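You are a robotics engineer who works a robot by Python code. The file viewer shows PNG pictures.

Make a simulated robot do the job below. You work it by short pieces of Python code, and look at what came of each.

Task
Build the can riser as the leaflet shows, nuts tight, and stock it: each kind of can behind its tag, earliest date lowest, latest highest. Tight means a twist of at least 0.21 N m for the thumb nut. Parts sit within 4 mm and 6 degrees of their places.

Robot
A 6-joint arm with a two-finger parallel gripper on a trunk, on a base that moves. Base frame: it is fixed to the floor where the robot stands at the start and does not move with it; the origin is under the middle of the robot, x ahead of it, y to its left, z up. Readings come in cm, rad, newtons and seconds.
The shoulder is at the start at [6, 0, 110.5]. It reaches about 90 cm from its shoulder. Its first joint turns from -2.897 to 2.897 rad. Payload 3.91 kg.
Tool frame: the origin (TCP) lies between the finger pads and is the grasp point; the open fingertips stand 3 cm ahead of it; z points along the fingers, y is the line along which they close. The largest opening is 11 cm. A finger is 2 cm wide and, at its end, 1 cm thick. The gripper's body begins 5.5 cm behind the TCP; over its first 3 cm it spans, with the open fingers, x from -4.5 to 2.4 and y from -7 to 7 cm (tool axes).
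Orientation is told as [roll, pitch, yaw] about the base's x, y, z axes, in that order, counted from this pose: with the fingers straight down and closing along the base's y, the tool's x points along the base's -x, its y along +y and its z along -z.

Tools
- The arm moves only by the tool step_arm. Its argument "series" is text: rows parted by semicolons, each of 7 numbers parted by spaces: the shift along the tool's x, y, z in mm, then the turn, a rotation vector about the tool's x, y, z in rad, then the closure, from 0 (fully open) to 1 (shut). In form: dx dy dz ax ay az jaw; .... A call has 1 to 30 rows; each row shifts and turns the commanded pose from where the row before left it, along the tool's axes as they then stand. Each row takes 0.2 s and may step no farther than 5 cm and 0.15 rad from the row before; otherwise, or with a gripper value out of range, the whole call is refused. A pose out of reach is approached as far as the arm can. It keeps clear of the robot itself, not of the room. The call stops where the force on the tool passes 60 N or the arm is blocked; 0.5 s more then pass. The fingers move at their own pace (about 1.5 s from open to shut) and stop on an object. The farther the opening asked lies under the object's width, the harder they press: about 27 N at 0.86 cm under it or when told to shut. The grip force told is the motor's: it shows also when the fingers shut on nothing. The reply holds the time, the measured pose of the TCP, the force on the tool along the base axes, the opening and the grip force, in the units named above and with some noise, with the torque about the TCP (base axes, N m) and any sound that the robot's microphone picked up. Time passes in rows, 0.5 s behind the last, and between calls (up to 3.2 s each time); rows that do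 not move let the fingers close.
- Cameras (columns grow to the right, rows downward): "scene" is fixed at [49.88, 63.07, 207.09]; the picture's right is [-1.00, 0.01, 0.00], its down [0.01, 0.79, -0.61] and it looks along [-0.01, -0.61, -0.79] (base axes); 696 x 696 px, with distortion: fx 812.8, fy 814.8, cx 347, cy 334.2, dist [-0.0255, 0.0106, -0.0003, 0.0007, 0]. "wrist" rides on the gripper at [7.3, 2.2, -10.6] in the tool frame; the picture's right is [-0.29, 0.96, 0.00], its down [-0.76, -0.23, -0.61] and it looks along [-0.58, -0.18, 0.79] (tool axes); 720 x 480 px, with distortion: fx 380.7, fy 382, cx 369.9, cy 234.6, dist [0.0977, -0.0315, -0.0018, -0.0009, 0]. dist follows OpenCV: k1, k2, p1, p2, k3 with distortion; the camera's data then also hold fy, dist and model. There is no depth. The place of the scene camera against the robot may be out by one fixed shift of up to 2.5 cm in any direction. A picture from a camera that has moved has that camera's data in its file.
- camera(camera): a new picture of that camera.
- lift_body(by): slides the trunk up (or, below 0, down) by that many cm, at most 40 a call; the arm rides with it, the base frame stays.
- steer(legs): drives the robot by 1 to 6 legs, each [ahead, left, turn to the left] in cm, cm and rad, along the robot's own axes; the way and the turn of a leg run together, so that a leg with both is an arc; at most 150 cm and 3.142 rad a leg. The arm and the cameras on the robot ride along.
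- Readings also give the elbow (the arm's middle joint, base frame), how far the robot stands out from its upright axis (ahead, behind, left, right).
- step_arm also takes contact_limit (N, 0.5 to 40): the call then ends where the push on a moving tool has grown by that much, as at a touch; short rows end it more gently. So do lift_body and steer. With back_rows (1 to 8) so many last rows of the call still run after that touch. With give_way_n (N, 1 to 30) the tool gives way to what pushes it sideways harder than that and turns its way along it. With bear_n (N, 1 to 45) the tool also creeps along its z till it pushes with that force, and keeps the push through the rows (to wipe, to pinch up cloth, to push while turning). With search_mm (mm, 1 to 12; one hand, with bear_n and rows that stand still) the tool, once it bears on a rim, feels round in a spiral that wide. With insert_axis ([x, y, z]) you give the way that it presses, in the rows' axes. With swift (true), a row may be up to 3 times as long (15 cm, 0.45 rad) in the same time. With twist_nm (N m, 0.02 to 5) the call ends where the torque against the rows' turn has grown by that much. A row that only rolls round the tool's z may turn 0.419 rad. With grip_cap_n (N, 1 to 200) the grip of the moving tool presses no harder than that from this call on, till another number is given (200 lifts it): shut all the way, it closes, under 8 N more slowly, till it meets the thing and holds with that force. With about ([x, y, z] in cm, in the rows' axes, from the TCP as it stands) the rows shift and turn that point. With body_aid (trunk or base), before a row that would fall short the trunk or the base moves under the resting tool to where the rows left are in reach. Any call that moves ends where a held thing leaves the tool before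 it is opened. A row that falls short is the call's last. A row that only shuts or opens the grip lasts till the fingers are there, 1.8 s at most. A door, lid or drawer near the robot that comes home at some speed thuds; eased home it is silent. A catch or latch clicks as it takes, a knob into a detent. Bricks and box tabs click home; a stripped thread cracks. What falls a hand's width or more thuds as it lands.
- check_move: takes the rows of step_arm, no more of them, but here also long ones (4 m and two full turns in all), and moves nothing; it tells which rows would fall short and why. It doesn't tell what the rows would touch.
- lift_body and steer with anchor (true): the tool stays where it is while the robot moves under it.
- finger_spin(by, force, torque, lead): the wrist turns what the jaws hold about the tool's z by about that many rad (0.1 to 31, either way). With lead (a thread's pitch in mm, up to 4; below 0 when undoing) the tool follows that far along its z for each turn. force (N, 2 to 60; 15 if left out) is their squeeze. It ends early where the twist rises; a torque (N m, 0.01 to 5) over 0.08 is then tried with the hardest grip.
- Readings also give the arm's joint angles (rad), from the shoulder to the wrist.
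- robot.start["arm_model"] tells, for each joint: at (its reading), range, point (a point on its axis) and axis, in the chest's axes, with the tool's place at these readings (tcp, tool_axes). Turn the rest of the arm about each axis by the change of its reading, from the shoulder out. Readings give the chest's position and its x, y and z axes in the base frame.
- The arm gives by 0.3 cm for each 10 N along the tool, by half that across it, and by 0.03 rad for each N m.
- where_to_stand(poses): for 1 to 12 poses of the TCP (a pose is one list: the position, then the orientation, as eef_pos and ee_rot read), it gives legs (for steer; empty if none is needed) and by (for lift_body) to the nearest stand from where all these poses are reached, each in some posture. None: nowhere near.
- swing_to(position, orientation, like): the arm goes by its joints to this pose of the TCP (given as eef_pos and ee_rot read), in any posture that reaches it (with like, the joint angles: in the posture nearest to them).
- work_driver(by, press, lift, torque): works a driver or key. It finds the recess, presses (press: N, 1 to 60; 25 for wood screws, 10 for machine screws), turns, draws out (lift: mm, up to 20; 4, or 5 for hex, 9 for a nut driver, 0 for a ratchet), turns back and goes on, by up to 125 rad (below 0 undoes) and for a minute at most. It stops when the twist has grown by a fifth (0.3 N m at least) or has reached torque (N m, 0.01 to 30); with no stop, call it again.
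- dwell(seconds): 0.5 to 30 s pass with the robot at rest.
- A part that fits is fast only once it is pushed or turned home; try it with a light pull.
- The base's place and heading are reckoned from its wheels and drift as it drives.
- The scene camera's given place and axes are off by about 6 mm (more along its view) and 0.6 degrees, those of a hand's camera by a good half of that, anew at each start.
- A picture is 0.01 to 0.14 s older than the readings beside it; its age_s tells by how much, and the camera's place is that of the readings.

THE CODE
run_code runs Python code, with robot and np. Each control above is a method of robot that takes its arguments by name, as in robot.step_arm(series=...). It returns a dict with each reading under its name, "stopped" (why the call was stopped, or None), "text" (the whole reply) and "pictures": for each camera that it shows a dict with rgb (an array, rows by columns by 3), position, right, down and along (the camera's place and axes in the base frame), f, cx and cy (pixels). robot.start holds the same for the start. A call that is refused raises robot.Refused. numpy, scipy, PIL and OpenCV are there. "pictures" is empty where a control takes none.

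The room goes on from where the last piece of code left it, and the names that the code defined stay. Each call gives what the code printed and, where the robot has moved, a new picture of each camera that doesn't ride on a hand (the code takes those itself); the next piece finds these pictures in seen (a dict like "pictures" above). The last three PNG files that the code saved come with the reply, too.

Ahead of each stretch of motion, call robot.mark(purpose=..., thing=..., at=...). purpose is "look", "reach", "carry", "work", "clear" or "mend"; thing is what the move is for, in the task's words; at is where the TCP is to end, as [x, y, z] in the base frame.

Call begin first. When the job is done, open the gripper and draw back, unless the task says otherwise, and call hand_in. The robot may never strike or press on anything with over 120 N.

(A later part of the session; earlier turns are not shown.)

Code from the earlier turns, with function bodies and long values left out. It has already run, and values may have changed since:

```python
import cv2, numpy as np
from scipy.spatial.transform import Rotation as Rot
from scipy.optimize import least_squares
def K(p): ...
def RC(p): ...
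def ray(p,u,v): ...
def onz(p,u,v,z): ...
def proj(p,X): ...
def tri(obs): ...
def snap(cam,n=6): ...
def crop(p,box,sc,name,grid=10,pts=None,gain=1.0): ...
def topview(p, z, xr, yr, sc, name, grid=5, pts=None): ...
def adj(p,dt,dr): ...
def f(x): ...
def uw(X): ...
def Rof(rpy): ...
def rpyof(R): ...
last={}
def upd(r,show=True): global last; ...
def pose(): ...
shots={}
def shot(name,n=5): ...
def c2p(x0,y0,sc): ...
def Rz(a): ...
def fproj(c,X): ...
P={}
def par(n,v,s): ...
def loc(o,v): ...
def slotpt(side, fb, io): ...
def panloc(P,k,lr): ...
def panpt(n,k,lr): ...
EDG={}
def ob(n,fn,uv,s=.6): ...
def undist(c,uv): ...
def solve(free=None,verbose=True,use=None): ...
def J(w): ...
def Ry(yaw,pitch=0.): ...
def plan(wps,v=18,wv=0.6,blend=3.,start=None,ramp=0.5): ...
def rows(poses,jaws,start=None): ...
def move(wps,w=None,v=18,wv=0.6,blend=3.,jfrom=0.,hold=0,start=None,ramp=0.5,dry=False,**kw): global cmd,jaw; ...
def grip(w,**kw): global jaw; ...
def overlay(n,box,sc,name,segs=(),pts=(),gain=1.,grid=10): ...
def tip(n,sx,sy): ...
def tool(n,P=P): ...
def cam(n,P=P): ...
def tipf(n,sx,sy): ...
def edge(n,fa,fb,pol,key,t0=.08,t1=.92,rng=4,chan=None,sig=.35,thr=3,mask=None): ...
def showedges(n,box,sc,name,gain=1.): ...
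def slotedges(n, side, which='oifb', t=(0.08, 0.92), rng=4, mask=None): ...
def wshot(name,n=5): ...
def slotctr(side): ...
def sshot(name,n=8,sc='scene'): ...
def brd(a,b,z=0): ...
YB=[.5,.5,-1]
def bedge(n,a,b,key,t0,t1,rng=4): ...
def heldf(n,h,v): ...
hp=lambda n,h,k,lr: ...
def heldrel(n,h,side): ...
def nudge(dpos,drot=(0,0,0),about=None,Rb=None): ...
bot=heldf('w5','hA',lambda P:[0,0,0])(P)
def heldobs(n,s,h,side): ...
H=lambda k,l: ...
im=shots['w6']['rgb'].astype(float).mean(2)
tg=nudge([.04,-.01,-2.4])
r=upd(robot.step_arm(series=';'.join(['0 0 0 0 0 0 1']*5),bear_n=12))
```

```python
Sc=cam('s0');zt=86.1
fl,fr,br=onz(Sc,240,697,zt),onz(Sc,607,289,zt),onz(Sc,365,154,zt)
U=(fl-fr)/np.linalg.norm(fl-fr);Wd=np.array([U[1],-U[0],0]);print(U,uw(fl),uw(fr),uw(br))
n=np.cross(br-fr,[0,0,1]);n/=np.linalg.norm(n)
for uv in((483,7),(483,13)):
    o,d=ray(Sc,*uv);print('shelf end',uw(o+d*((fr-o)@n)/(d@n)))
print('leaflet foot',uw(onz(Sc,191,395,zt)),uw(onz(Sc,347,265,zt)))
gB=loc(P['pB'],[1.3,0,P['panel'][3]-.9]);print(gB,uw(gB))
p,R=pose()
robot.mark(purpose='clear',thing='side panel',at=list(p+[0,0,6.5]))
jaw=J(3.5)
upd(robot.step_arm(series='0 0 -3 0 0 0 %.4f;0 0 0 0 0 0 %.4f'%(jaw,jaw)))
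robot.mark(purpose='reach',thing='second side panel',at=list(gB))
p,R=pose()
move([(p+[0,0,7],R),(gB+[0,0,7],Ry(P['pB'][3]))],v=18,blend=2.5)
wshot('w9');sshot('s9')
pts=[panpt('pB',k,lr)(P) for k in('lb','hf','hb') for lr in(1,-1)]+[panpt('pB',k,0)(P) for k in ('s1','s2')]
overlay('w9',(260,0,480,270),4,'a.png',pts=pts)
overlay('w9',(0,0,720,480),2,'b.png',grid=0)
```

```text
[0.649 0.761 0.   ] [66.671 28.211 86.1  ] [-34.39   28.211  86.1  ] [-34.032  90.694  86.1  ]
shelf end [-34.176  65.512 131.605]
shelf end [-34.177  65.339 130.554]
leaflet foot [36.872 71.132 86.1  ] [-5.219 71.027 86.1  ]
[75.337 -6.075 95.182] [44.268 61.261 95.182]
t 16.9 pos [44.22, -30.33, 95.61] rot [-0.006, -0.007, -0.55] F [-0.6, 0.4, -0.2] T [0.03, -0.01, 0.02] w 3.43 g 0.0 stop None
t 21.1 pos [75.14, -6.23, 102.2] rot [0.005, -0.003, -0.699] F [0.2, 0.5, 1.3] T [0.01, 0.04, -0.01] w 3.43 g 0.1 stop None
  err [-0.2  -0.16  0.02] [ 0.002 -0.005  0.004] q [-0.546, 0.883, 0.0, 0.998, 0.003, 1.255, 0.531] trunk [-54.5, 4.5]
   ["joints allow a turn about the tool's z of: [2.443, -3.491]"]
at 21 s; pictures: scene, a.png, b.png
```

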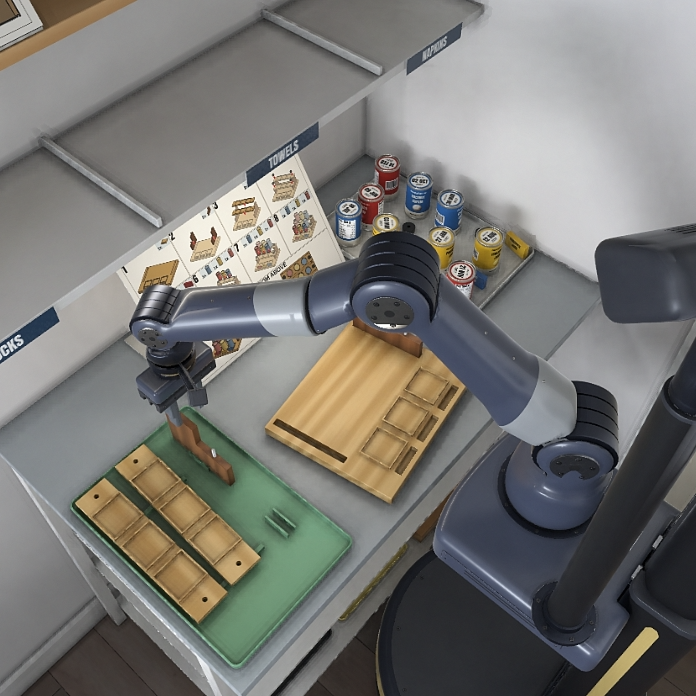

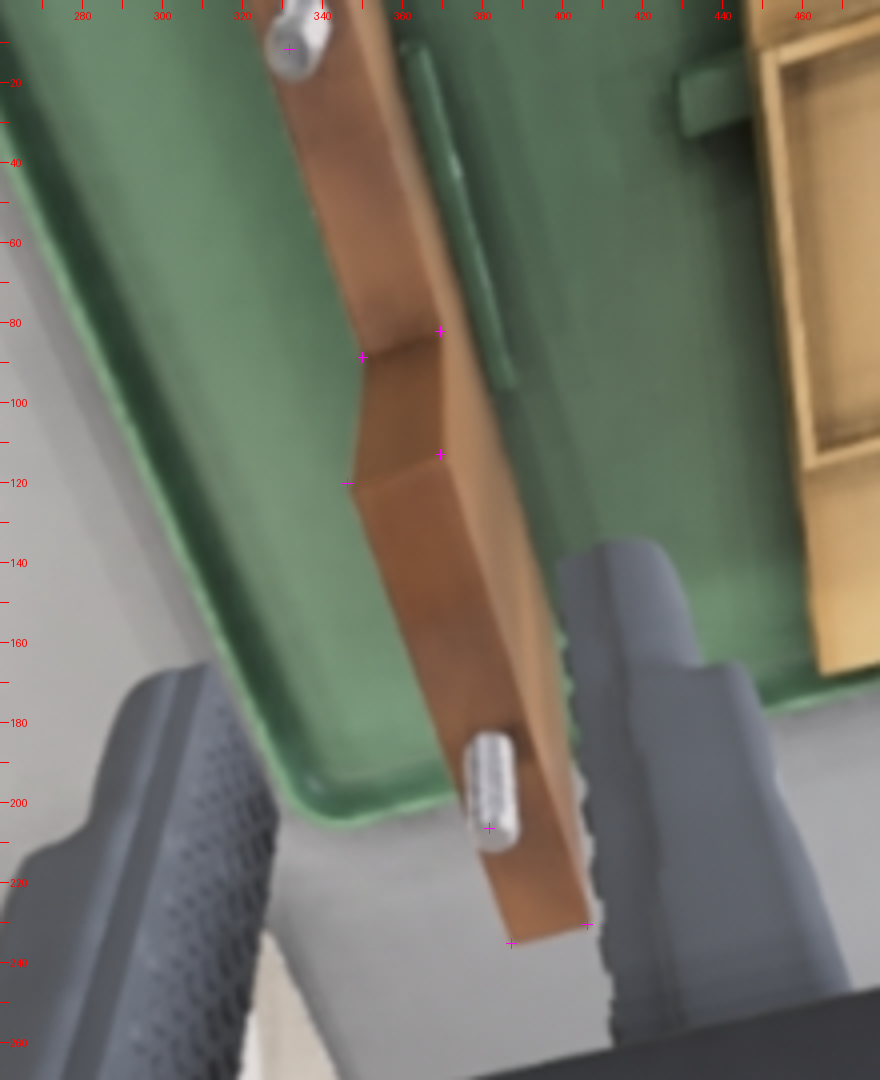

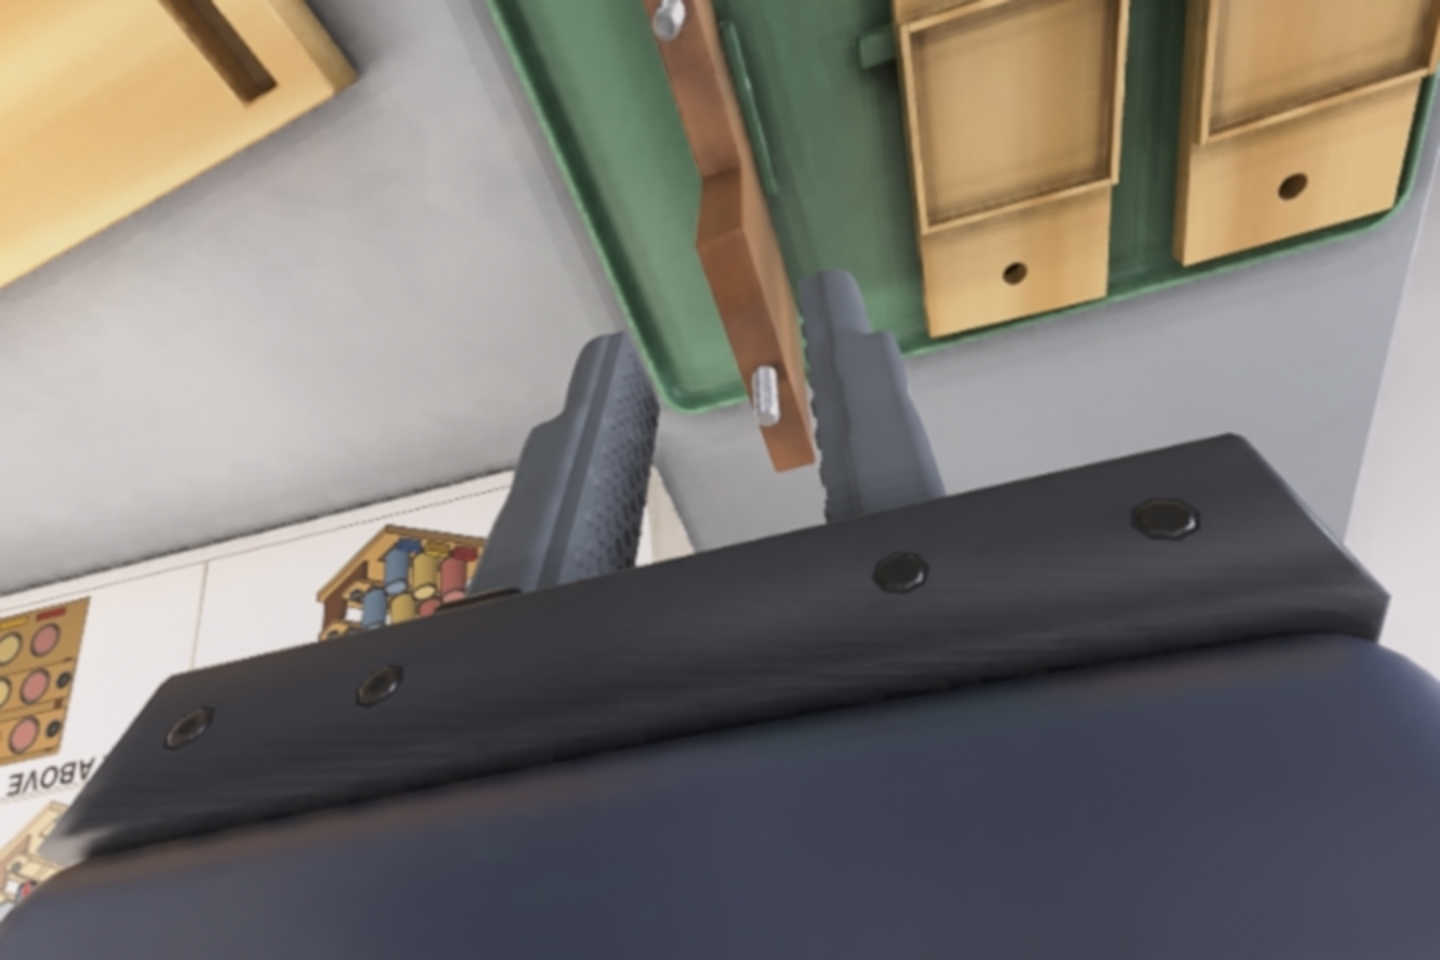

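```python
c=c2p(260,0,4)
for k,lr,xy in [('lb',-1,(365,360)),('lb',1,(441,333)),('hf',-1,(350,489)),('hf',1,(444,456)),('hb',-1,(513,945)),('hb',1,(590,924)),('s2',0,(497,836)),('s1',0,(291,56))]: ob('w9',panpt('pB',k,lr),c(*xy),.7)
print(slotedges('w9',1,'oib',(.75,.97)),bedge('w9',(1,1),(1,-1),'back',.03,.35))
solve(verbose=False)
gB=loc(P['pB'],[1.25,0,P['panel'][3]-.9]);print(gB,P['n_w9'])
robot.mark(purpose='reach',thing='second side panel',at=list(gB))
move([(gB-P['n_w9'][:3],Ry(P['pB'][3]))],v=10)
wshot('w10')
pts=[panpt('pB',k,lr)(P) for k in('lb','hf') for lr in(1,-1)]+[panpt('pB',k,0)(P) for k in ('s1',)]
overlay('w10',(230,0,530,330),4,'a.png',pts=pts)
```

```text
[7, 9, 3] 24
{'s0': 0.41, 'w1': 0.52, 'w0': 0.45, 'w2': 0.36, 'w3': 0.39, 'w5': 0.5, 'w9': 0.44, 'w1e': 0.12, 's0e': 0.13, 'w2e': 0.09, 'w3e': 0.12, 'w0e': 0.1, 'w5e': 0.39, 's5e': 0.15, 'w6e': 0.07, 'w9e': 0.13}
[75.314 -6.057 95.188] [ 0.038  0.068  0.016 -0.001  0.001 -0.001]
t 22.8 pos [75.34, -5.97, 95.17] rot [-0.001, 0.002, -0.707] F [-0.3, 0.8, -1.4] T [-0.02, 0.0, -0.01] w 3.43 g 0.1 stop None
  err [ 0.06  0.15 -0.  ] [ 0.001  0.002 -0.005] q [-0.548, 0.983, 0.0, 1.042, 0.002, 1.115, 0.543] trunk [-54.5, 4.5]
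   ["joints allow a turn about the tool's z of: [2.443, -3.491]"]
at 23 s; pictures: scene, a.png
```

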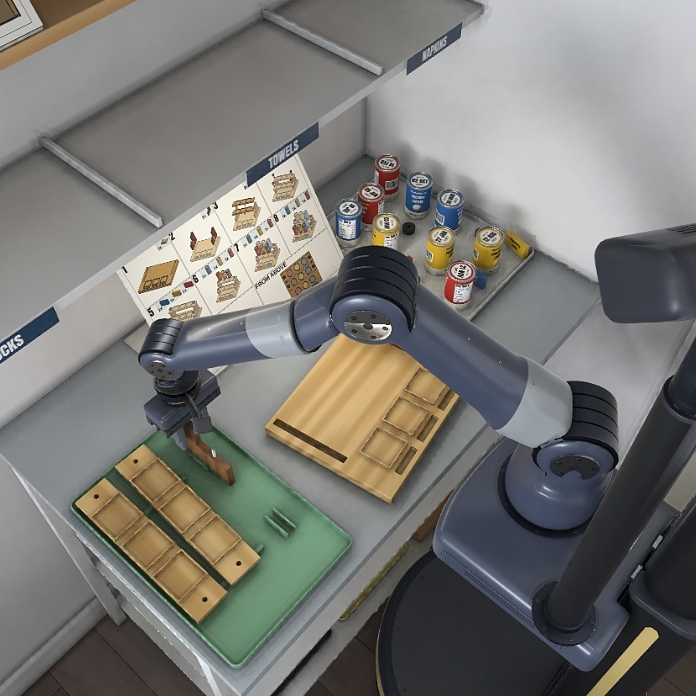

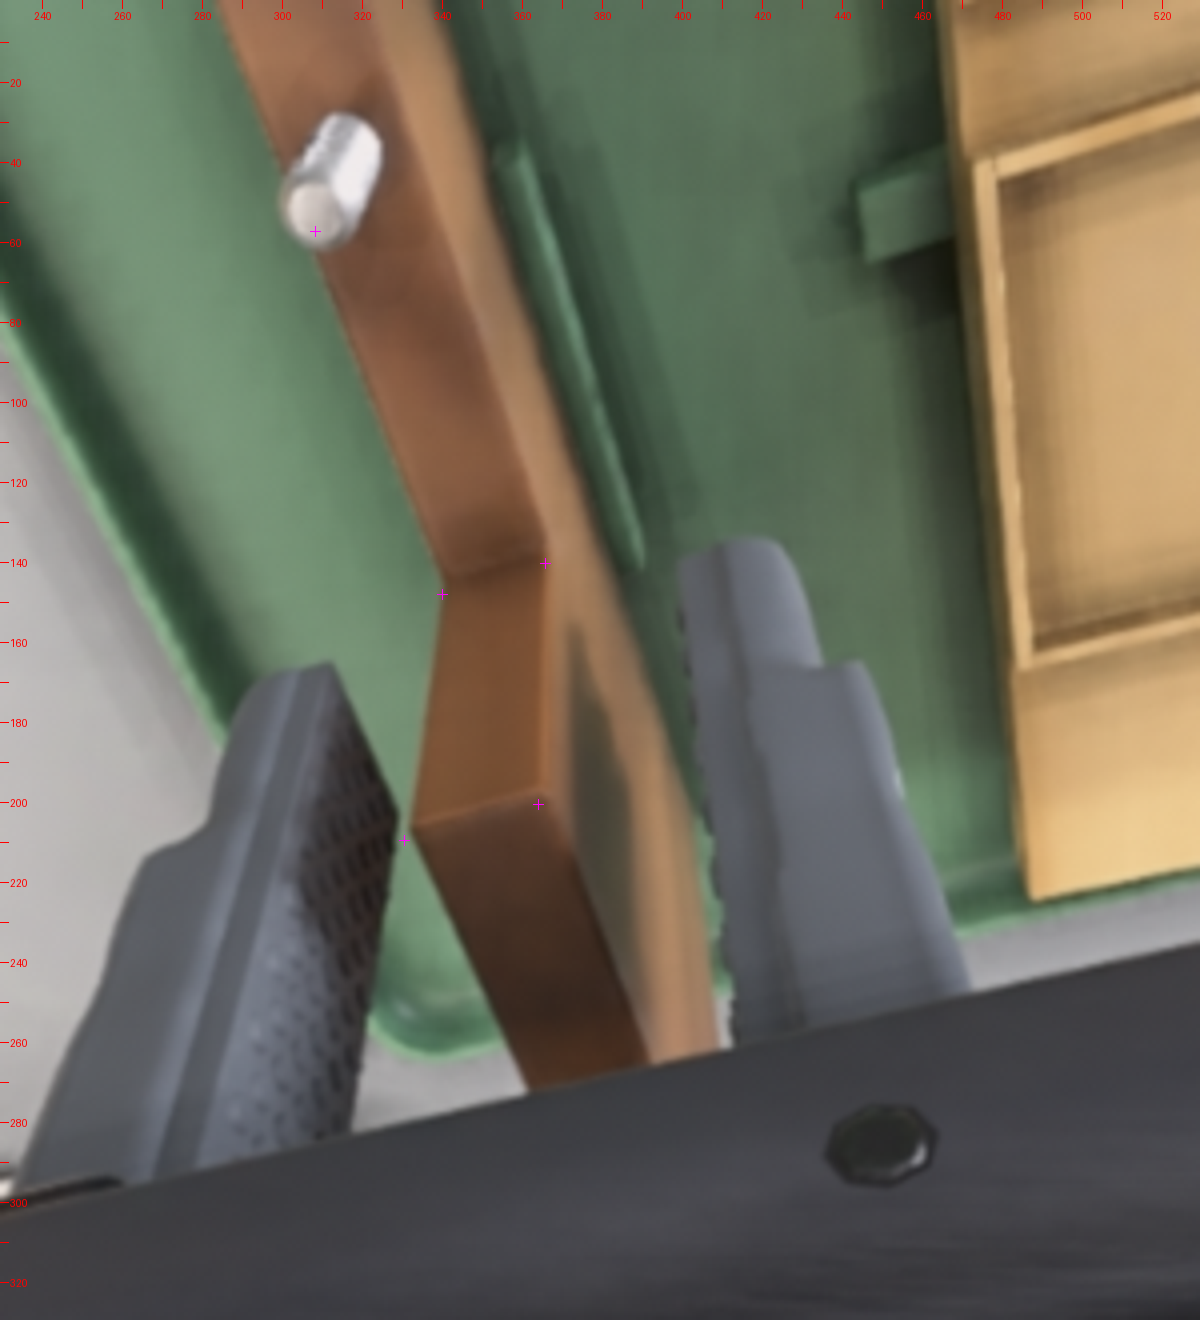

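```python
c=c2p(230,0,4)
for k,lr,xy in [('lb',-1,(446,584)),('lb',1,(547,554)),('hf',-1,(412,827)),('hf',1,(550,792)),('s1',0,(316,209))]: ob('w10',panpt('pB',k,lr),c(*xy),.8)
grip(0)
assert 1.0<last['grip_width']<1.4
p,R=pose()
h=slotctr(1)+Rz(P['board'][3])@[1.3,0,8.85+1.0];print(h)
robot.mark(purpose='carry',thing='second side panel',at=list(h-[0,0,2.4]))
move([(p+[0,0,5.5],R),(h+[0,0,2.5],Ry(P['board'][3])),(h,Ry(P['board'][3]))],v=14,blend=2.2)
wshot('w11');sshot('s11')
overlay('w11',(230,0,530,330),4,'a.png')
overlay('w11',(0,0,720,480),2,'b.png',pts=[slotpt(a,b,c)(P) for a in (1,-1) for b in(1,-1) for c in (1,-1)],grid=0)
crop(shots['s11'],(255,370,365,480),9,'c.png')
```

```text
t 23.6 pos [75.38, -5.96, 95.17] rot [-0.002, 0.002, -0.707] F [0.3, -0.3, 0.3] T [0.01, -0.01, 0.0] w 1.14 g 27.5 stop None
[57.665 -8.759 97.896]
t 26.5 pos [57.69, -8.89, 97.84] rot [0.002, 0.0, -0.555] F [0.9, -0.2, -0.7] T [0.0, 0.01, 0.01] w 1.14 g 26.9 stop None
  err [ 0.02 -0.13 -0.06] [ 0.002 -0.001 -0.002] q [-0.41, 0.579, 0.0, 1.702, 0.002, 0.859, 0.253] trunk [-54.5, 4.5]
   ["joints allow a turn about the tool's z of: [2.618, -3.142]"]
at 26 s; pictures: scene, a.png, b.png, c.png
```

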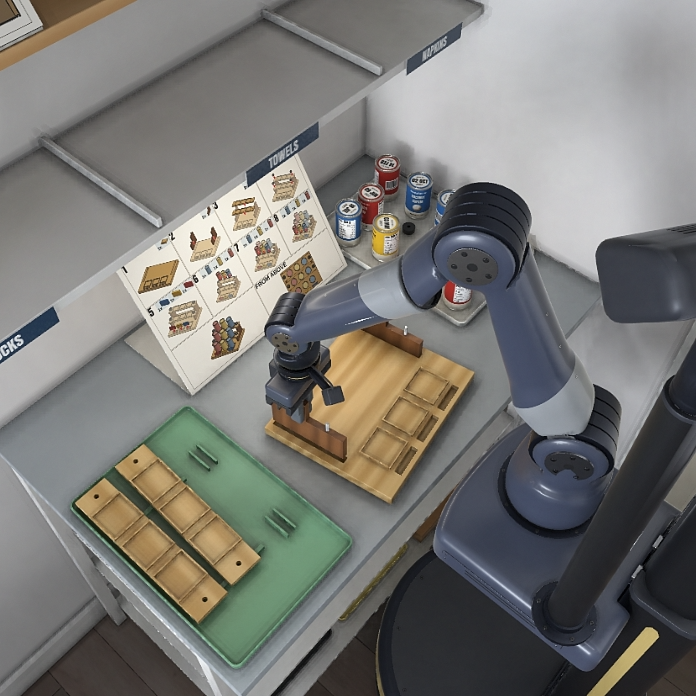

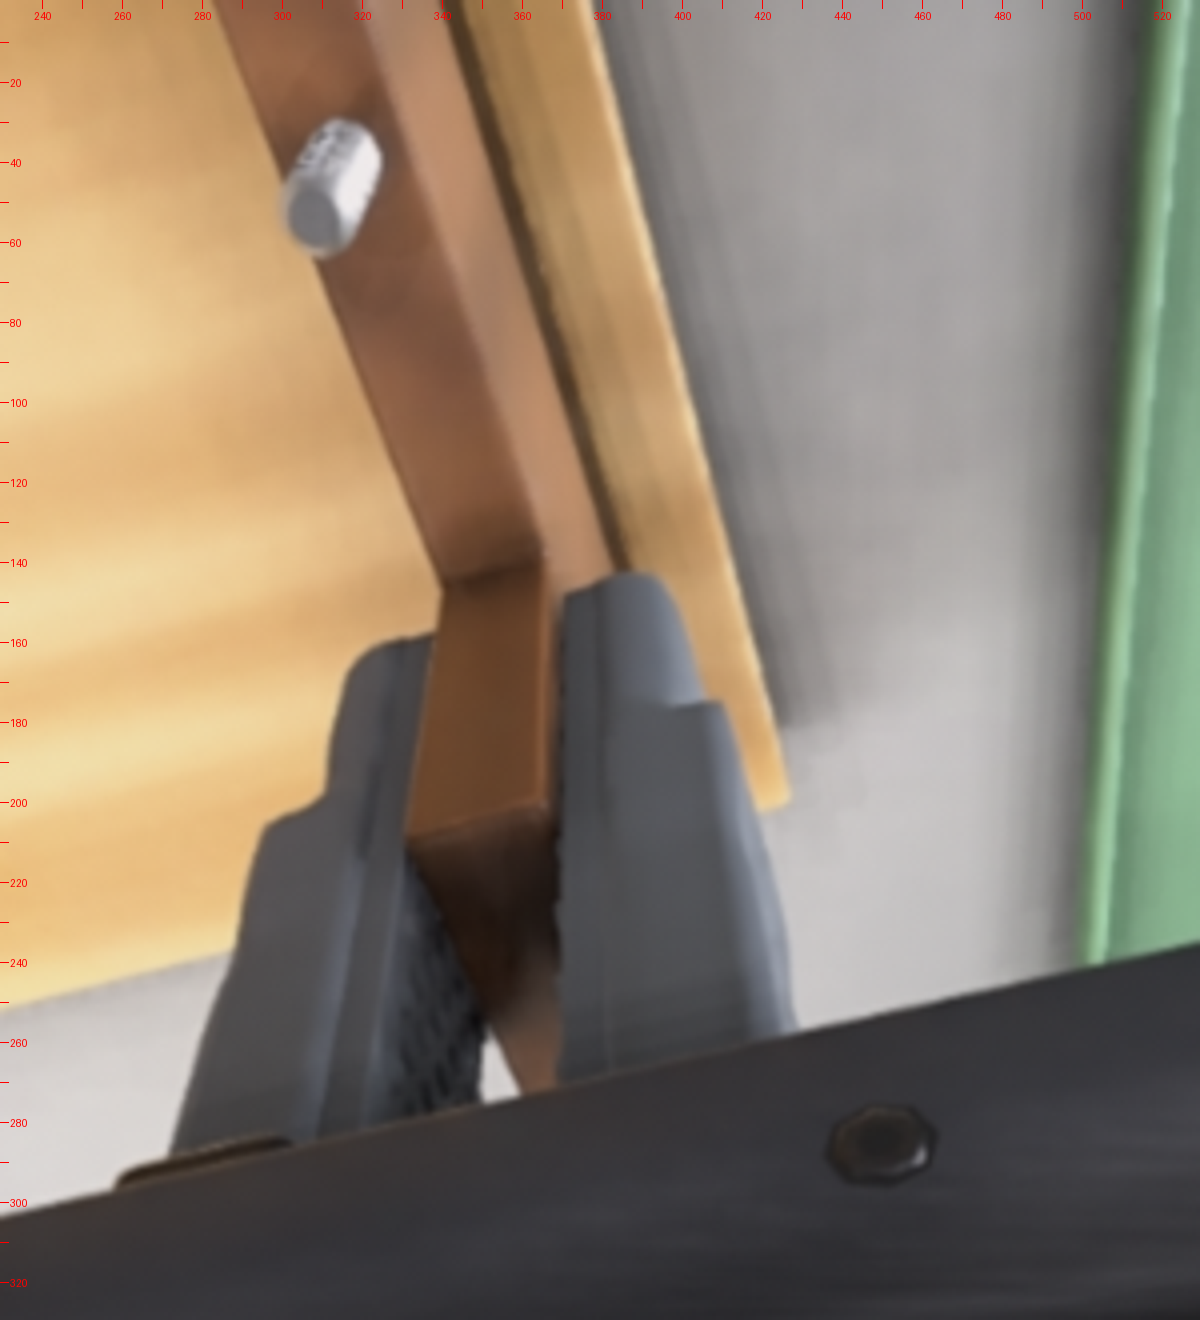

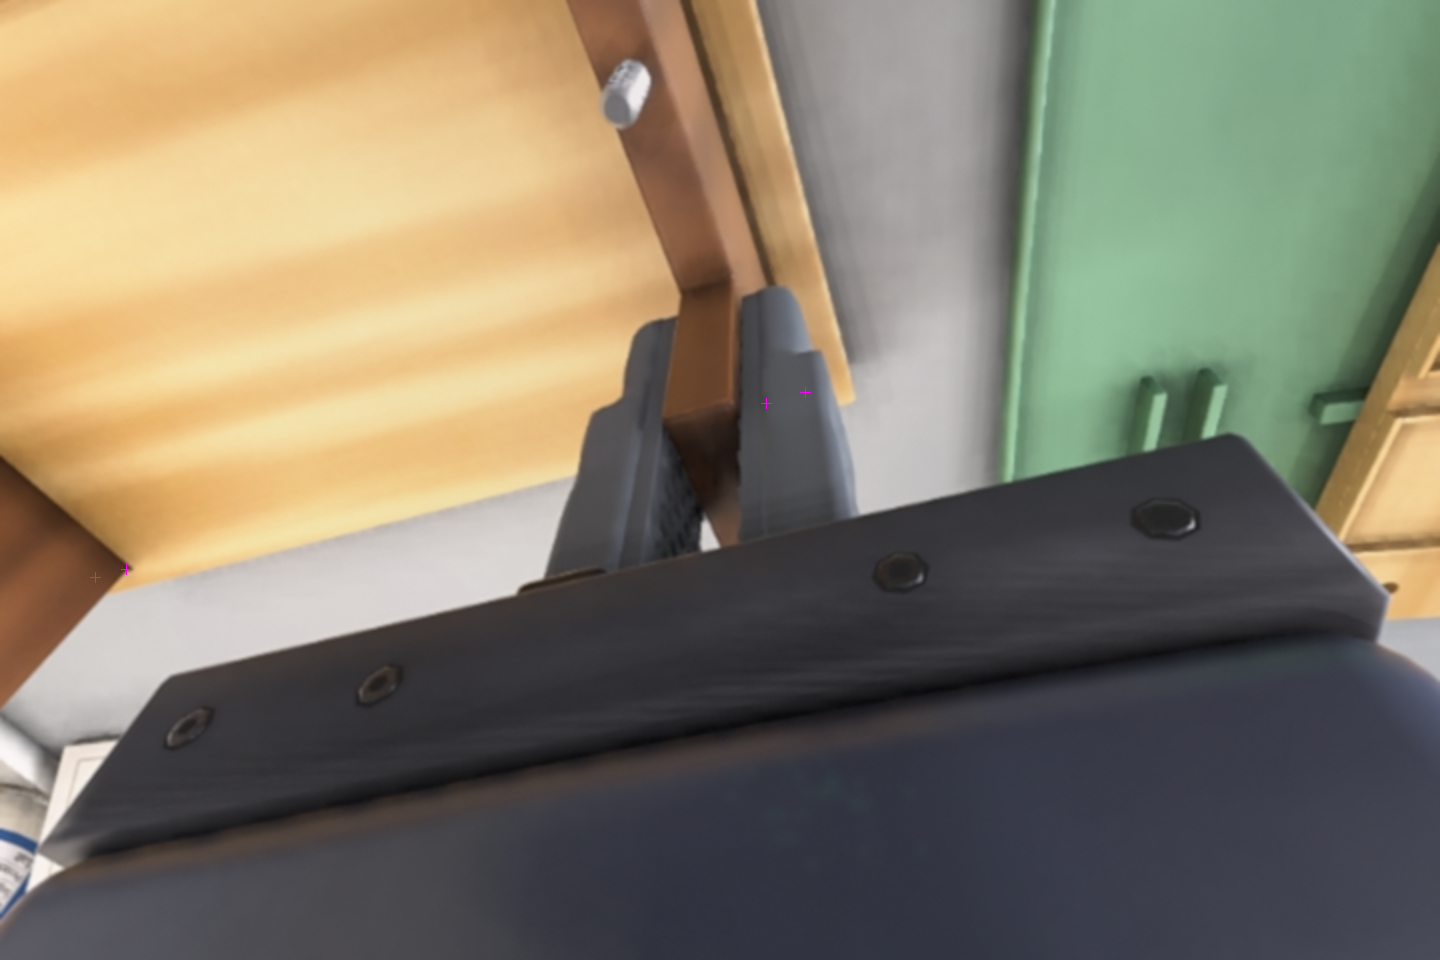

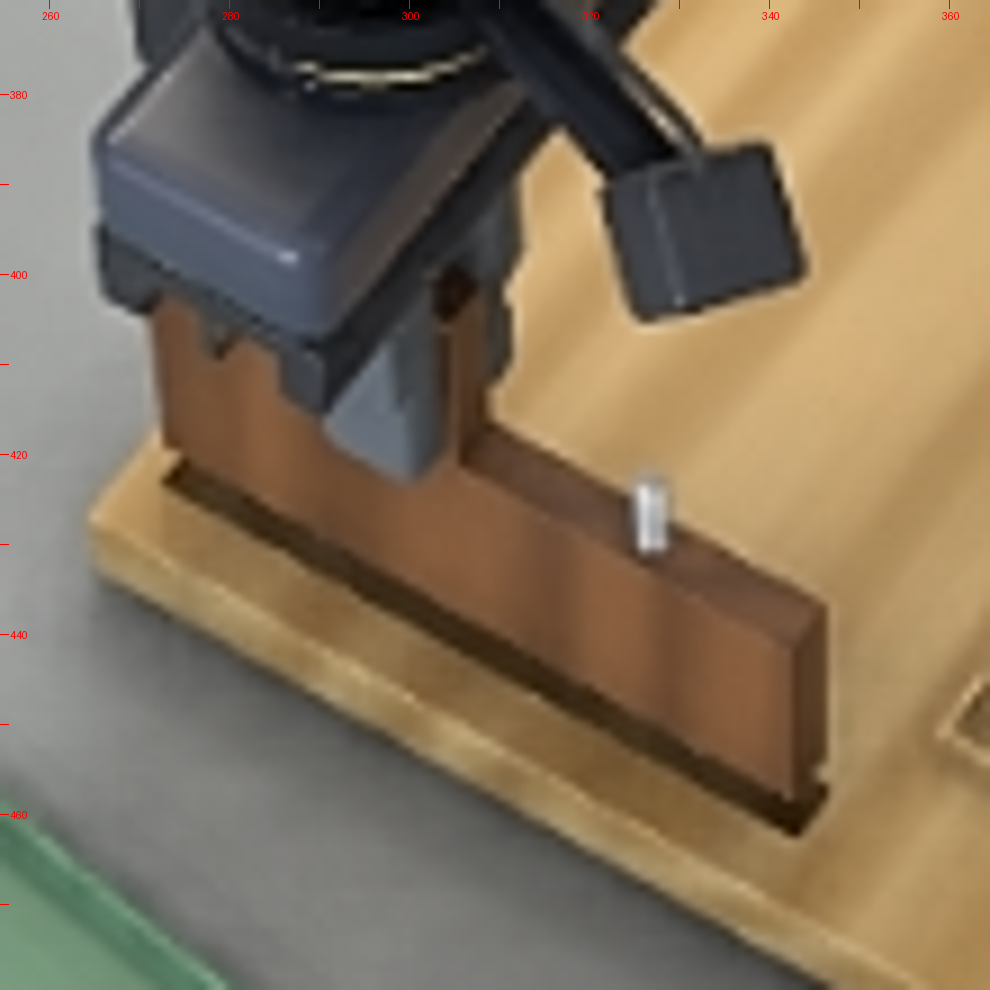

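```python
par('hB',[1.35,0,8.85,0,0,0],[.3,.05,.3,.004,.012,.004])
H=lambda k,l:hp('w11','hB',k,l)
c=c2p(230,0,4)
for k,lr,xy in [('lb',-1,(443,586)),('lb',1,(545,556)),('hf',-1,(405,837)),('hf',1,(547,800)),('s1',0,(314,218))]: ob('w11',H(k,lr),c(*xy),.7)
print(bedge('w11',(1,-1),(1,1),'back',.1,.75,rng=6),bedge('w11',(-1,1),(1,1),'left',.55,.97,rng=6),bedge('w9',(-1,1),(1,1),'left',.88,.97,rng=3))
EDG.pop(('w9','left'),None)
solve(verbose=False)
print(slotedges('w11',1,'o',(.2,.6),rng=2.5))
print(edge('w11',H('lf',-1),H('lb',-1),0,'lt_r',.3,.95),edge('w11',H('bf',1),H('bb',1),1,'bot',.2,.6,rng=2.5))
print(edge('s11',H('bf',1),H('bb',1),0,'bot',.05,.95,rng=1.5),edge('s11',H('bb',1),H('hb',1),0,'bk',.15,.4,rng=2,chan=YB),edge('s11',H('bf',-1),H('lf',-1),0,'fr',.2,.9,rng=2),edge('s11',H('lf',-1),H('lb',-1),0,'lt',.1,.9,rng=2),slotedges('s11',1,'o',rng=1.5))
solve(verbose=False)
for k in('hB','n_w11','board','slot','panel','outl','mount'): print(k,P[k].round(4).tolist())
print(heldrel('w11','hB',1))
showedges('w11',(260,0,460,210),5,'b.png')
```

```text
21 23 2
{'s0': 0.42, 'w1': 0.51, 'w0': 0.45, 'w2': 0.37, 'w3': 0.34, 'w5': 0.48, 'w9': 0.45, 'w10': 0.58, 'w11': 0.45, 'w1e': 0.12, 's0e': 0.13, 'w2e': 0.09, 'w3e': 0.12, 'w0e': 0.1, 'w5e': 0.39, 's5e': 0.15, 'w6e': 0.08, 'w9e': 0.13, 'w11e': 0.11}
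[20]
23 22
14 3 3 6 [13]
{'s0': 0.44, 'w1': 0.52, 'w0': 0.47, 'w2': 0.38, 'w3': 0.38, 'w5': 0.48, 'w9': 0.45, 'w10': 0.6, 'w11': 0.58, 'w1e': 0.12, 's0e': 0.13, 'w2e': 0.08, 'w3e': 0.12, 'w0e': 0.1, 'w5e': 0.39, 's5e': 0.16, 'w6e': 0.07, 'w9e': 0.13, 'w11e': 0.32, 's11e': 0.15}
hB [1.3832, 0.0278, 8.712, -0.0024, 0.0071, -0.0023]
n_w11 [0.0251, -0.0036, -0.0729, -0.0012, -0.0001, -0.0003]
board [49.8684, -18.9137, 88.0546, -0.5524]
slot [12.7701, 14.2625, 1.2775]
panel [14.0204, 1.1151, 5.3474, 9.7494, 0.0894, -3.7029, 3.8461, 1.9288]
outl [-17.0444, 7.9652, 14.7813, 1.86]
mount [-0.13, 0.441, -0.2966, 0.0069, -0.0046, 0.0111]
(array([-6.964, -0.077,  1.044]), array([ 7.056, -0.087,  0.955]), array([ 0.108, -0.116, 10.799]))
at 26 s; pictures: b.png
```

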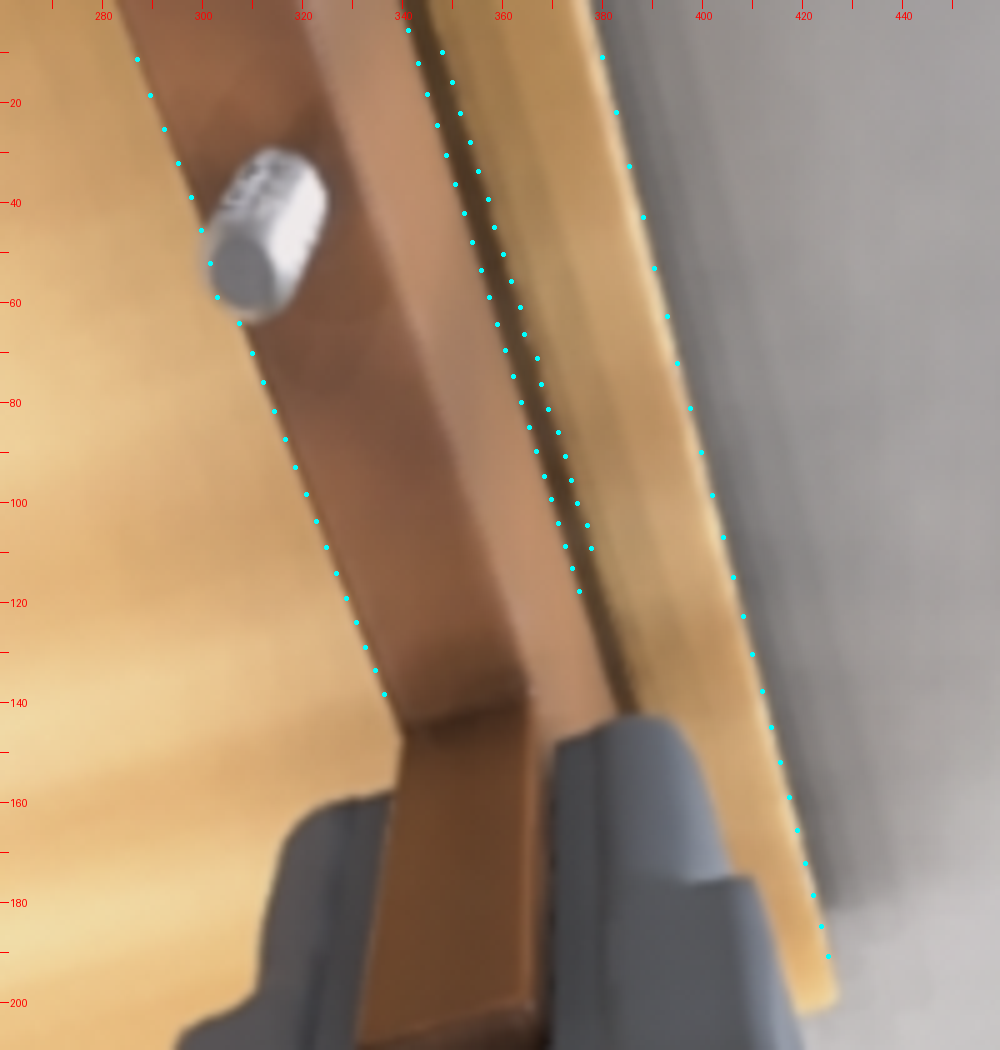

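```python
t1=nudge([-.04,.07,-.6]);t2=nudge([-.04,.07,-2.8])
robot.mark(purpose='carry',thing='second side panel',at=list(t2[0]+[0,0,.4]))
r=move([t1,t2],v=2.3,contact_limit=9,ramp=.2,blend=.2)
wshot('w12');sshot('s12');print(heldrel('w12','hB',1))
crop(shots['s12'],(255,370,365,480),9,'c.png')
```

```text
t 28.8 pos [57.63, -8.69, 95.54] rot [0.002, 0.002, -0.555] F [0.5, -0.4, -0.6] T [0.01, 0.02, 0.0] w 1.14 g 27.4 stop stopped in row 8: the force on the tool changed by as much as was asked; the commanded pose now lies on the row's line, as far along as the tool got
  err [-0.06  0.12  0.5 ] [ 0.001  0.002 -0.   ] q [-0.414, 0.628, 0.0, 1.716, 0.002, 0.798, 0.255] trunk [-54.5, 4.5]
   ["joints allow a turn about the tool's z of: [2.618, -3.142]", "stopped in row 8: the force on the tool changed by as much as was asked; the commanded pose now lies on the row's line, as far along as the tool got"]
(array([-7.147,  0.098, -1.214]), array([ 6.873,  0.093, -1.342]), array([-0.048,  0.052,  8.521]))
at 29 s; pictures: scene, c.png
```

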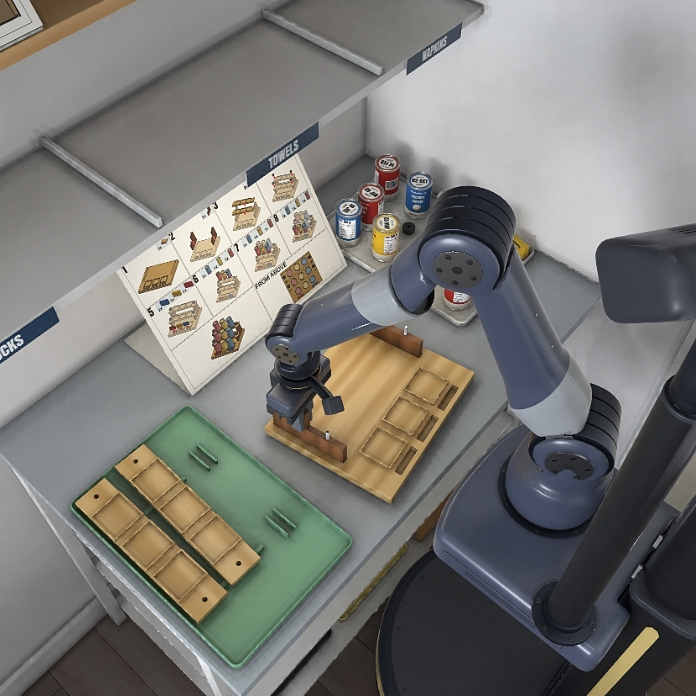

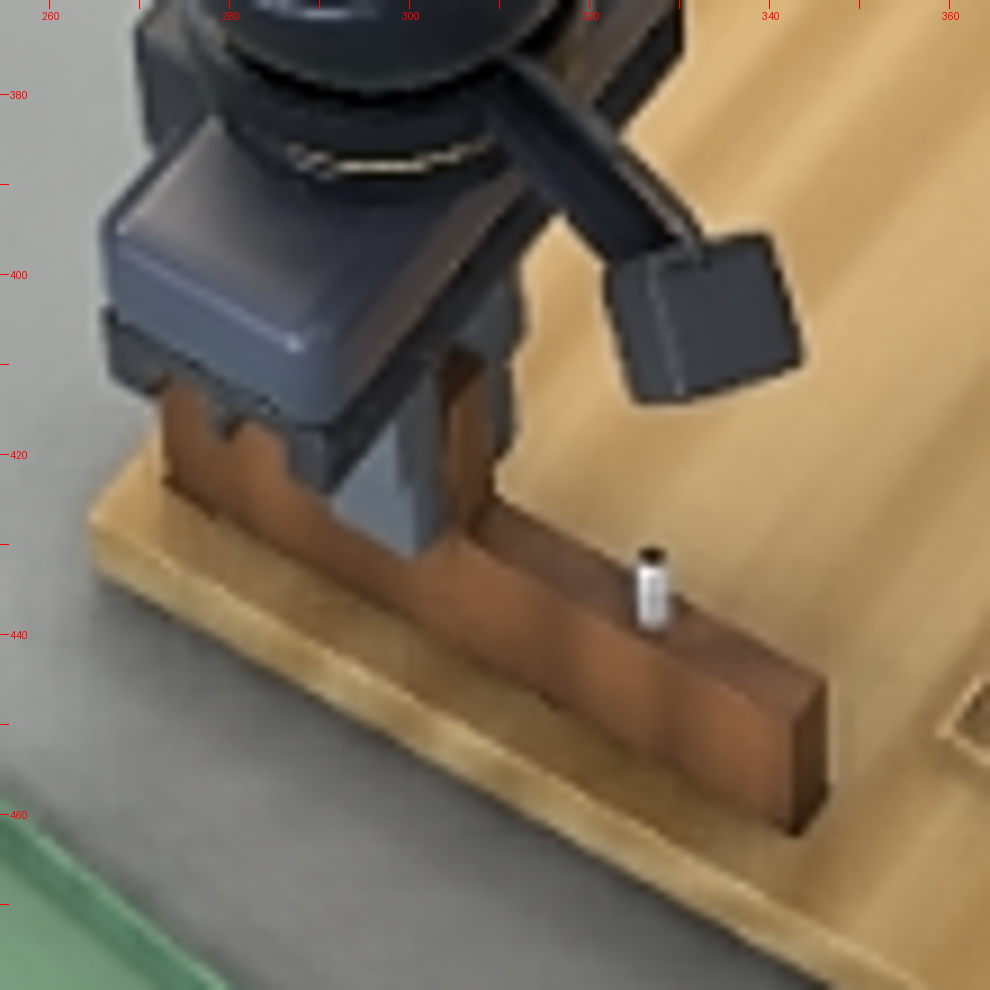

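```python
from scipy.ndimage import map_coordinates,gaussian_filter1d
def circle(n,X,r,pol=1,dr=.25,chan=None,angs=None,it=2,axis=None):
    """fit a level circle round X; pol +1: brighter outside. returns centre (3D, same z), radius, rms"""
    c=cam(n);img=c['rgb'].astype(float)@(np.array([.33,.34,.33]) if chan is None else np.array(chan,float));X=np.array(X,float)
    angs=np.arange(0,360,12) if angs is None else np.array(angs)
    for _ in range(it):
        pts=[];s=np.linspace(max(r-dr,.02),r+dr,41)
        for a in np.radians(angs):
            d=np.array([np.cos(a),np.sin(a),0]);uv=fproj(c,X+np.outer(s,d))
            pr=map_coordinates(img,[uv[:,1],uv[:,0]],order=3,prefilter=False,mode='nearest');g=gaussian_filter1d(pr,1.5,order=1);g=np.abs(g) if pol==0 else g*pol
            i=2+np.argmax(g[2:-2]);pts.append(X+d*s[i])
        pts=np.array(pts)
        so=least_squares(lambda x:np.hypot(pts[:,0]-x[0],pts[:,1]-x[1])-x[2],[X[0],X[1],r],loss='cauchy',f_scale=.02)
        X=np.array([so.x[0],so.x[1],X[2]]);r=so.x[2]
    return X,r,float(np.sqrt(np.mean(so.fun**2)))
par('s1p',[77,3,87.8,-.70],[3,3,1.5,.1]);par('s2p',[82.5,9.5,87.8,-.70],[3,3,1.5,.1])
par('shelf',[29.4,6.8,1.0,12.77,0],[1,.6,.4,.3,.2]) # L, W, thickness, hole half spacing, hole offset
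def shl(P,k,e,lr=0):
    L,W,T,hs,ho=P['shelf']
    return {'h':[e*hs,ho,0],'c':[e*L/2,lr*W/2,0],'cb':[e*L/2,lr*W/2,-T]}[k]
shp=lambda n,k,e,lr=0:(lambda P:loc(P[n],shl(P,k,e,lr)))
c=c2p(60,390,4)
for n,k,e,lr,xy in [('s1p','h',-1,0,(715,692)),('s1p','h',1,0,(303,284)),('s2p','h',-1,0,(580,837)),('s2p','h',1,0,(146,425)),
  ('s1p','c',-1,-1,(805,669)),('s1p','c',-1,1,(688,782)),('s1p','c',1,-1,(336,215)),('s1p','c',1,1,(219,307)),
  ('s2p','c',-1,-1,(671,806)),('s2p','c',-1,1,(554,932)),('s2p','c',1,-1,(178,351)),('s2p','c',1,1,(60,454))]: ob('s0',shp(n,k,e,lr),c(*xy),.6)
c=c2p(0,0,2)
for s,n,k,e,lr,xy in [('w9','s1p','h',1,0,(1015,272)),('w9','s2p','h',1,0,(1292,185)),('w9','s1p','c',1,-1,(931,339)),('w9','s1p','c',1,1,(1107,295)),('w9','s2p','c',1,-1,(1184,266)),('w9','s2p','c',1,1,(1395,206)),('w3','s1p','h',-1,0,(1132,72)),('w3','s1p','c',-1,-1,(980,24)),('w2','s1p','h',-1,0,(1038,11)),('w1','s2p','h',1,0,(1228,314))]: ob(s,shp(n,k,e,lr),c(*xy),.8)
ob('w10',shp('s1p','c',1,-1),c2p(230,0,4)(1032,901),.8)
ob('w9',shp('s2p','cb',1,-1),c(1174,251),1.5)
FIX=['s1p','s2p','shelf'];solve(free=FIX)
for s,n,e in [('w9','s1p',1),('w9','s2p',1),('w3','s1p',-1),('w1','s2p',1),('s0','s1p',1),('s0','s1p',-1),('s0','s2p',1),('s0','s2p',-1)]:
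    X0=shp(n,'h',e)(P);X,r,e_=circle(s,X0,.42);print(s,n,e,X-X0,round(r,3),round(e_,3))
crop(shots['w9'],(430,0,720,190),4,'a.png');crop(shots['w3'],(470,0,720,250),4,'b.png')
```

```text
s1p [75.8873, 4.9615, 87.8746, -0.7478] +- [0.036 0.02  0.073 0.001]
s2p [80.7401, 11.0368, 87.8604, -0.7012] +- [0.047 0.032 0.082 0.003]
shelf [28.94, 6.0435, 0.9586, 12.7345, -0.0245] +- [0.044 0.036 0.187 0.023 0.025]
{'s0': 0.41, 'w1': 0.52, 'w0': 0.47, 'w2': 0.37, 'w3': 0.34, 'w5': 0.48, 'w9': 0.54, 'w10': 0.57, 'w11': 0.58, 'w1e': 0.12, 's0e': 0.13, 'w2e': 0.08, 'w3e': 0.12, 'w0e': 0.1, 'w5e': 0.39, 's5e': 0.16, 'w6e': 0.07, 'w9e': 0.13, 'w11e': 0.32, 's11e': 0.15}
w9 s1p 1 [ 0.065 -0.026  0.   ] 0.383 0.008
w9 s2p 1 [ 0.067 -0.039  0.   ] 0.388 0.007
w3 s1p -1 [0.024 0.001 0.   ] 0.397 0.0
w1 s2p 1 [ 0.121 -0.04   0.   ] 0.354 0.009
s0 s1p 1 [-0.033  0.007  0.   ] 0.367 0.016
s0 s1p -1 [-0.017 -0.004  0.   ] 0.381 0.014
s0 s2p 1 [-0.024 -0.027  0.   ] 0.384 0.008
s0 s2p -1 [0.018 0.023 0.   ] 0.384 0.017
at 29 s; pictures: a.png, b.png
```

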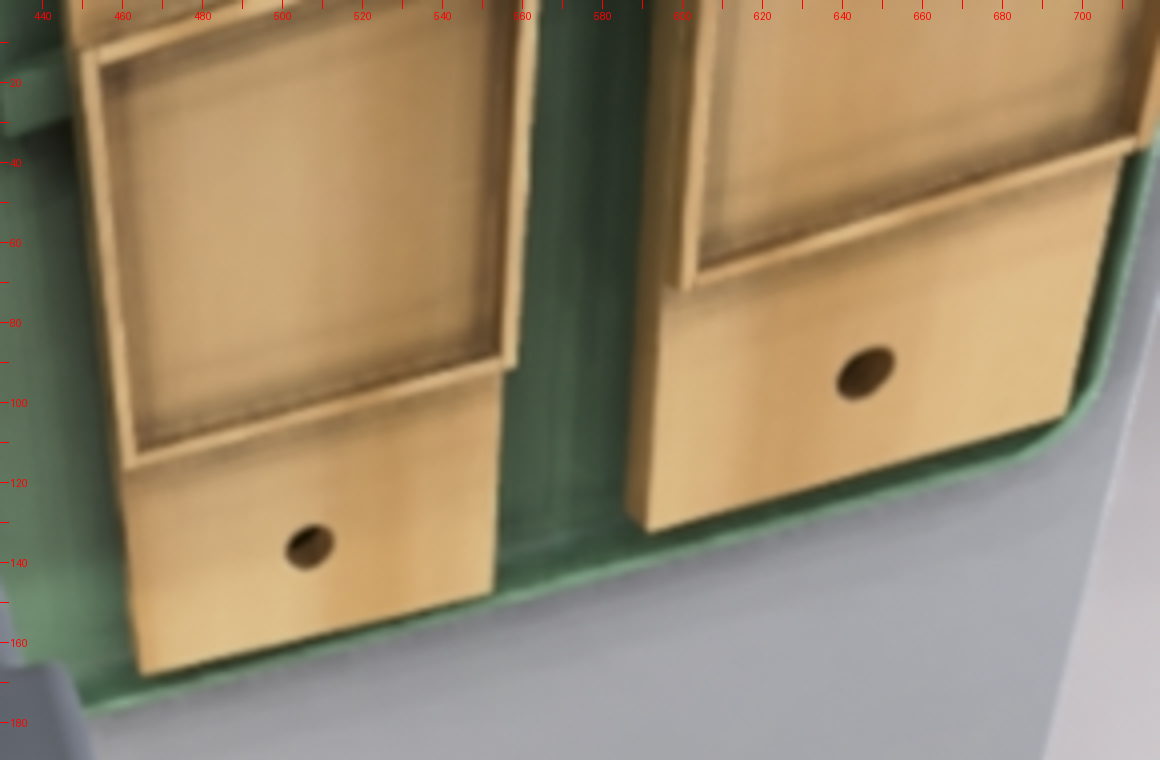

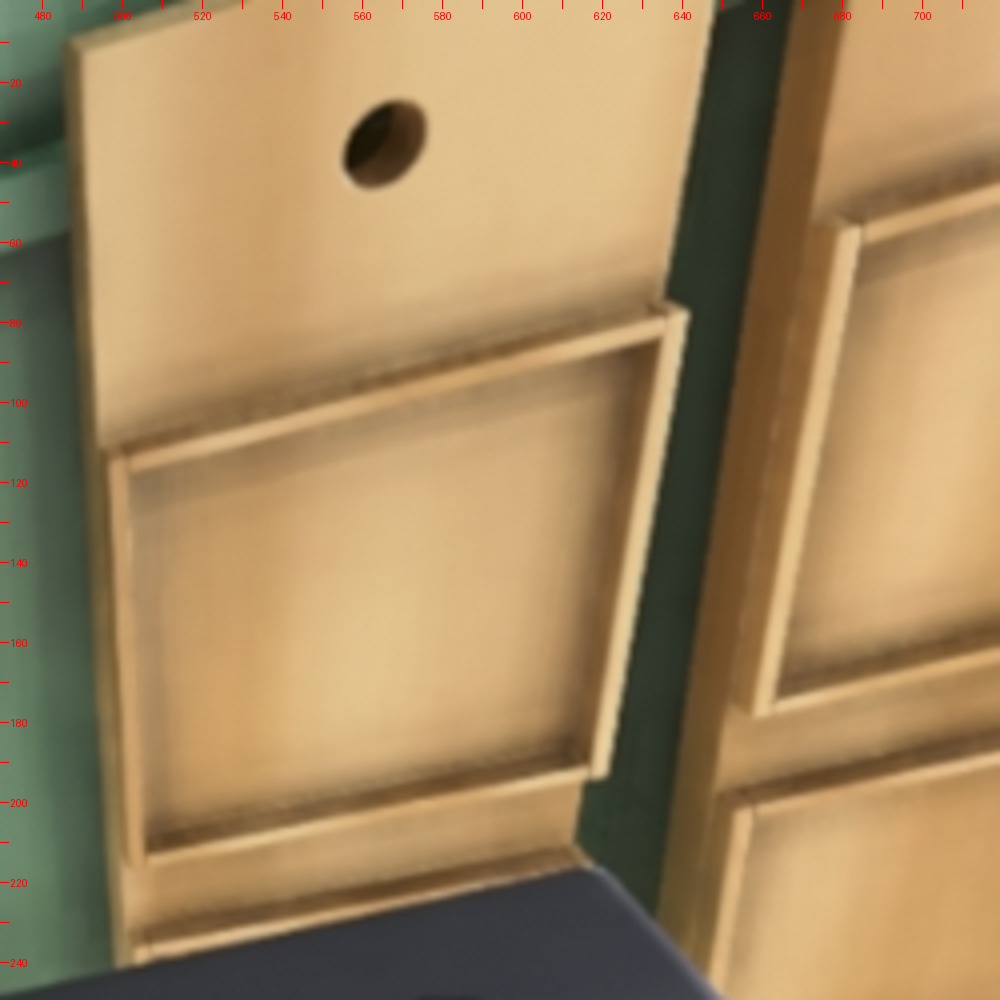

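```python
p,R=pose()
robot.mark(purpose='clear',thing='second side panel',at=list(p+[0,0,6.5]))
jaw=J(3.5)
upd(robot.step_arm(series='0 0 0 0 0 0 %.4f;0 0 0 0 0 0 %.4f'%(jaw,jaw)))
g1=np.r_[P['s1p'][:2],86.85+3.05]
robot.mark(purpose='reach',thing='first shelf',at=list(g1))
p,R=pose();y1=P['s1p'][3]
move([(p+[0,0,7],R),(g1+[-3,-2,10],Ry(y1)),(g1+[0,0,4.5],Ry(y1))],v=16,blend=3,w=6.8,jfrom=.3)
wshot('w13');sshot('s13')
overlay('w13',(0,0,720,480),2,'a.png',grid=0,pts=[shp(n,'c',1,l)(P) for n in('s1p','s2p') for l in(1,-1)]+[shp(n,'h',1)(P) for n in('s1p','s2p')])
```

```text
t 29.7 pos [57.6, -8.85, 95.58] rot [0.0, 0.002, -0.555] F [0.8, -0.8, -0.1] T [0.0, -0.03, -0.03] w 3.46 g 0.0 stop None
t 32.7 pos [75.98, 5.07, 94.25] rot [-0.002, -0.003, -0.745] F [0.2, 0.2, 0.6] T [0.01, 0.0, 0.0] w 6.73 g 0.1 stop None
  err [ 0.09  0.11 -0.15] [-0.004 -0.001  0.003] q [-0.744, 0.993, 0.0, 1.052, -0.005, 1.096, 0.78] trunk [-54.5, 4.5]
   ["joints allow a turn about the tool's z of: [2.094, -3.665]"]
at 33 s; pictures: scene, a.png
```

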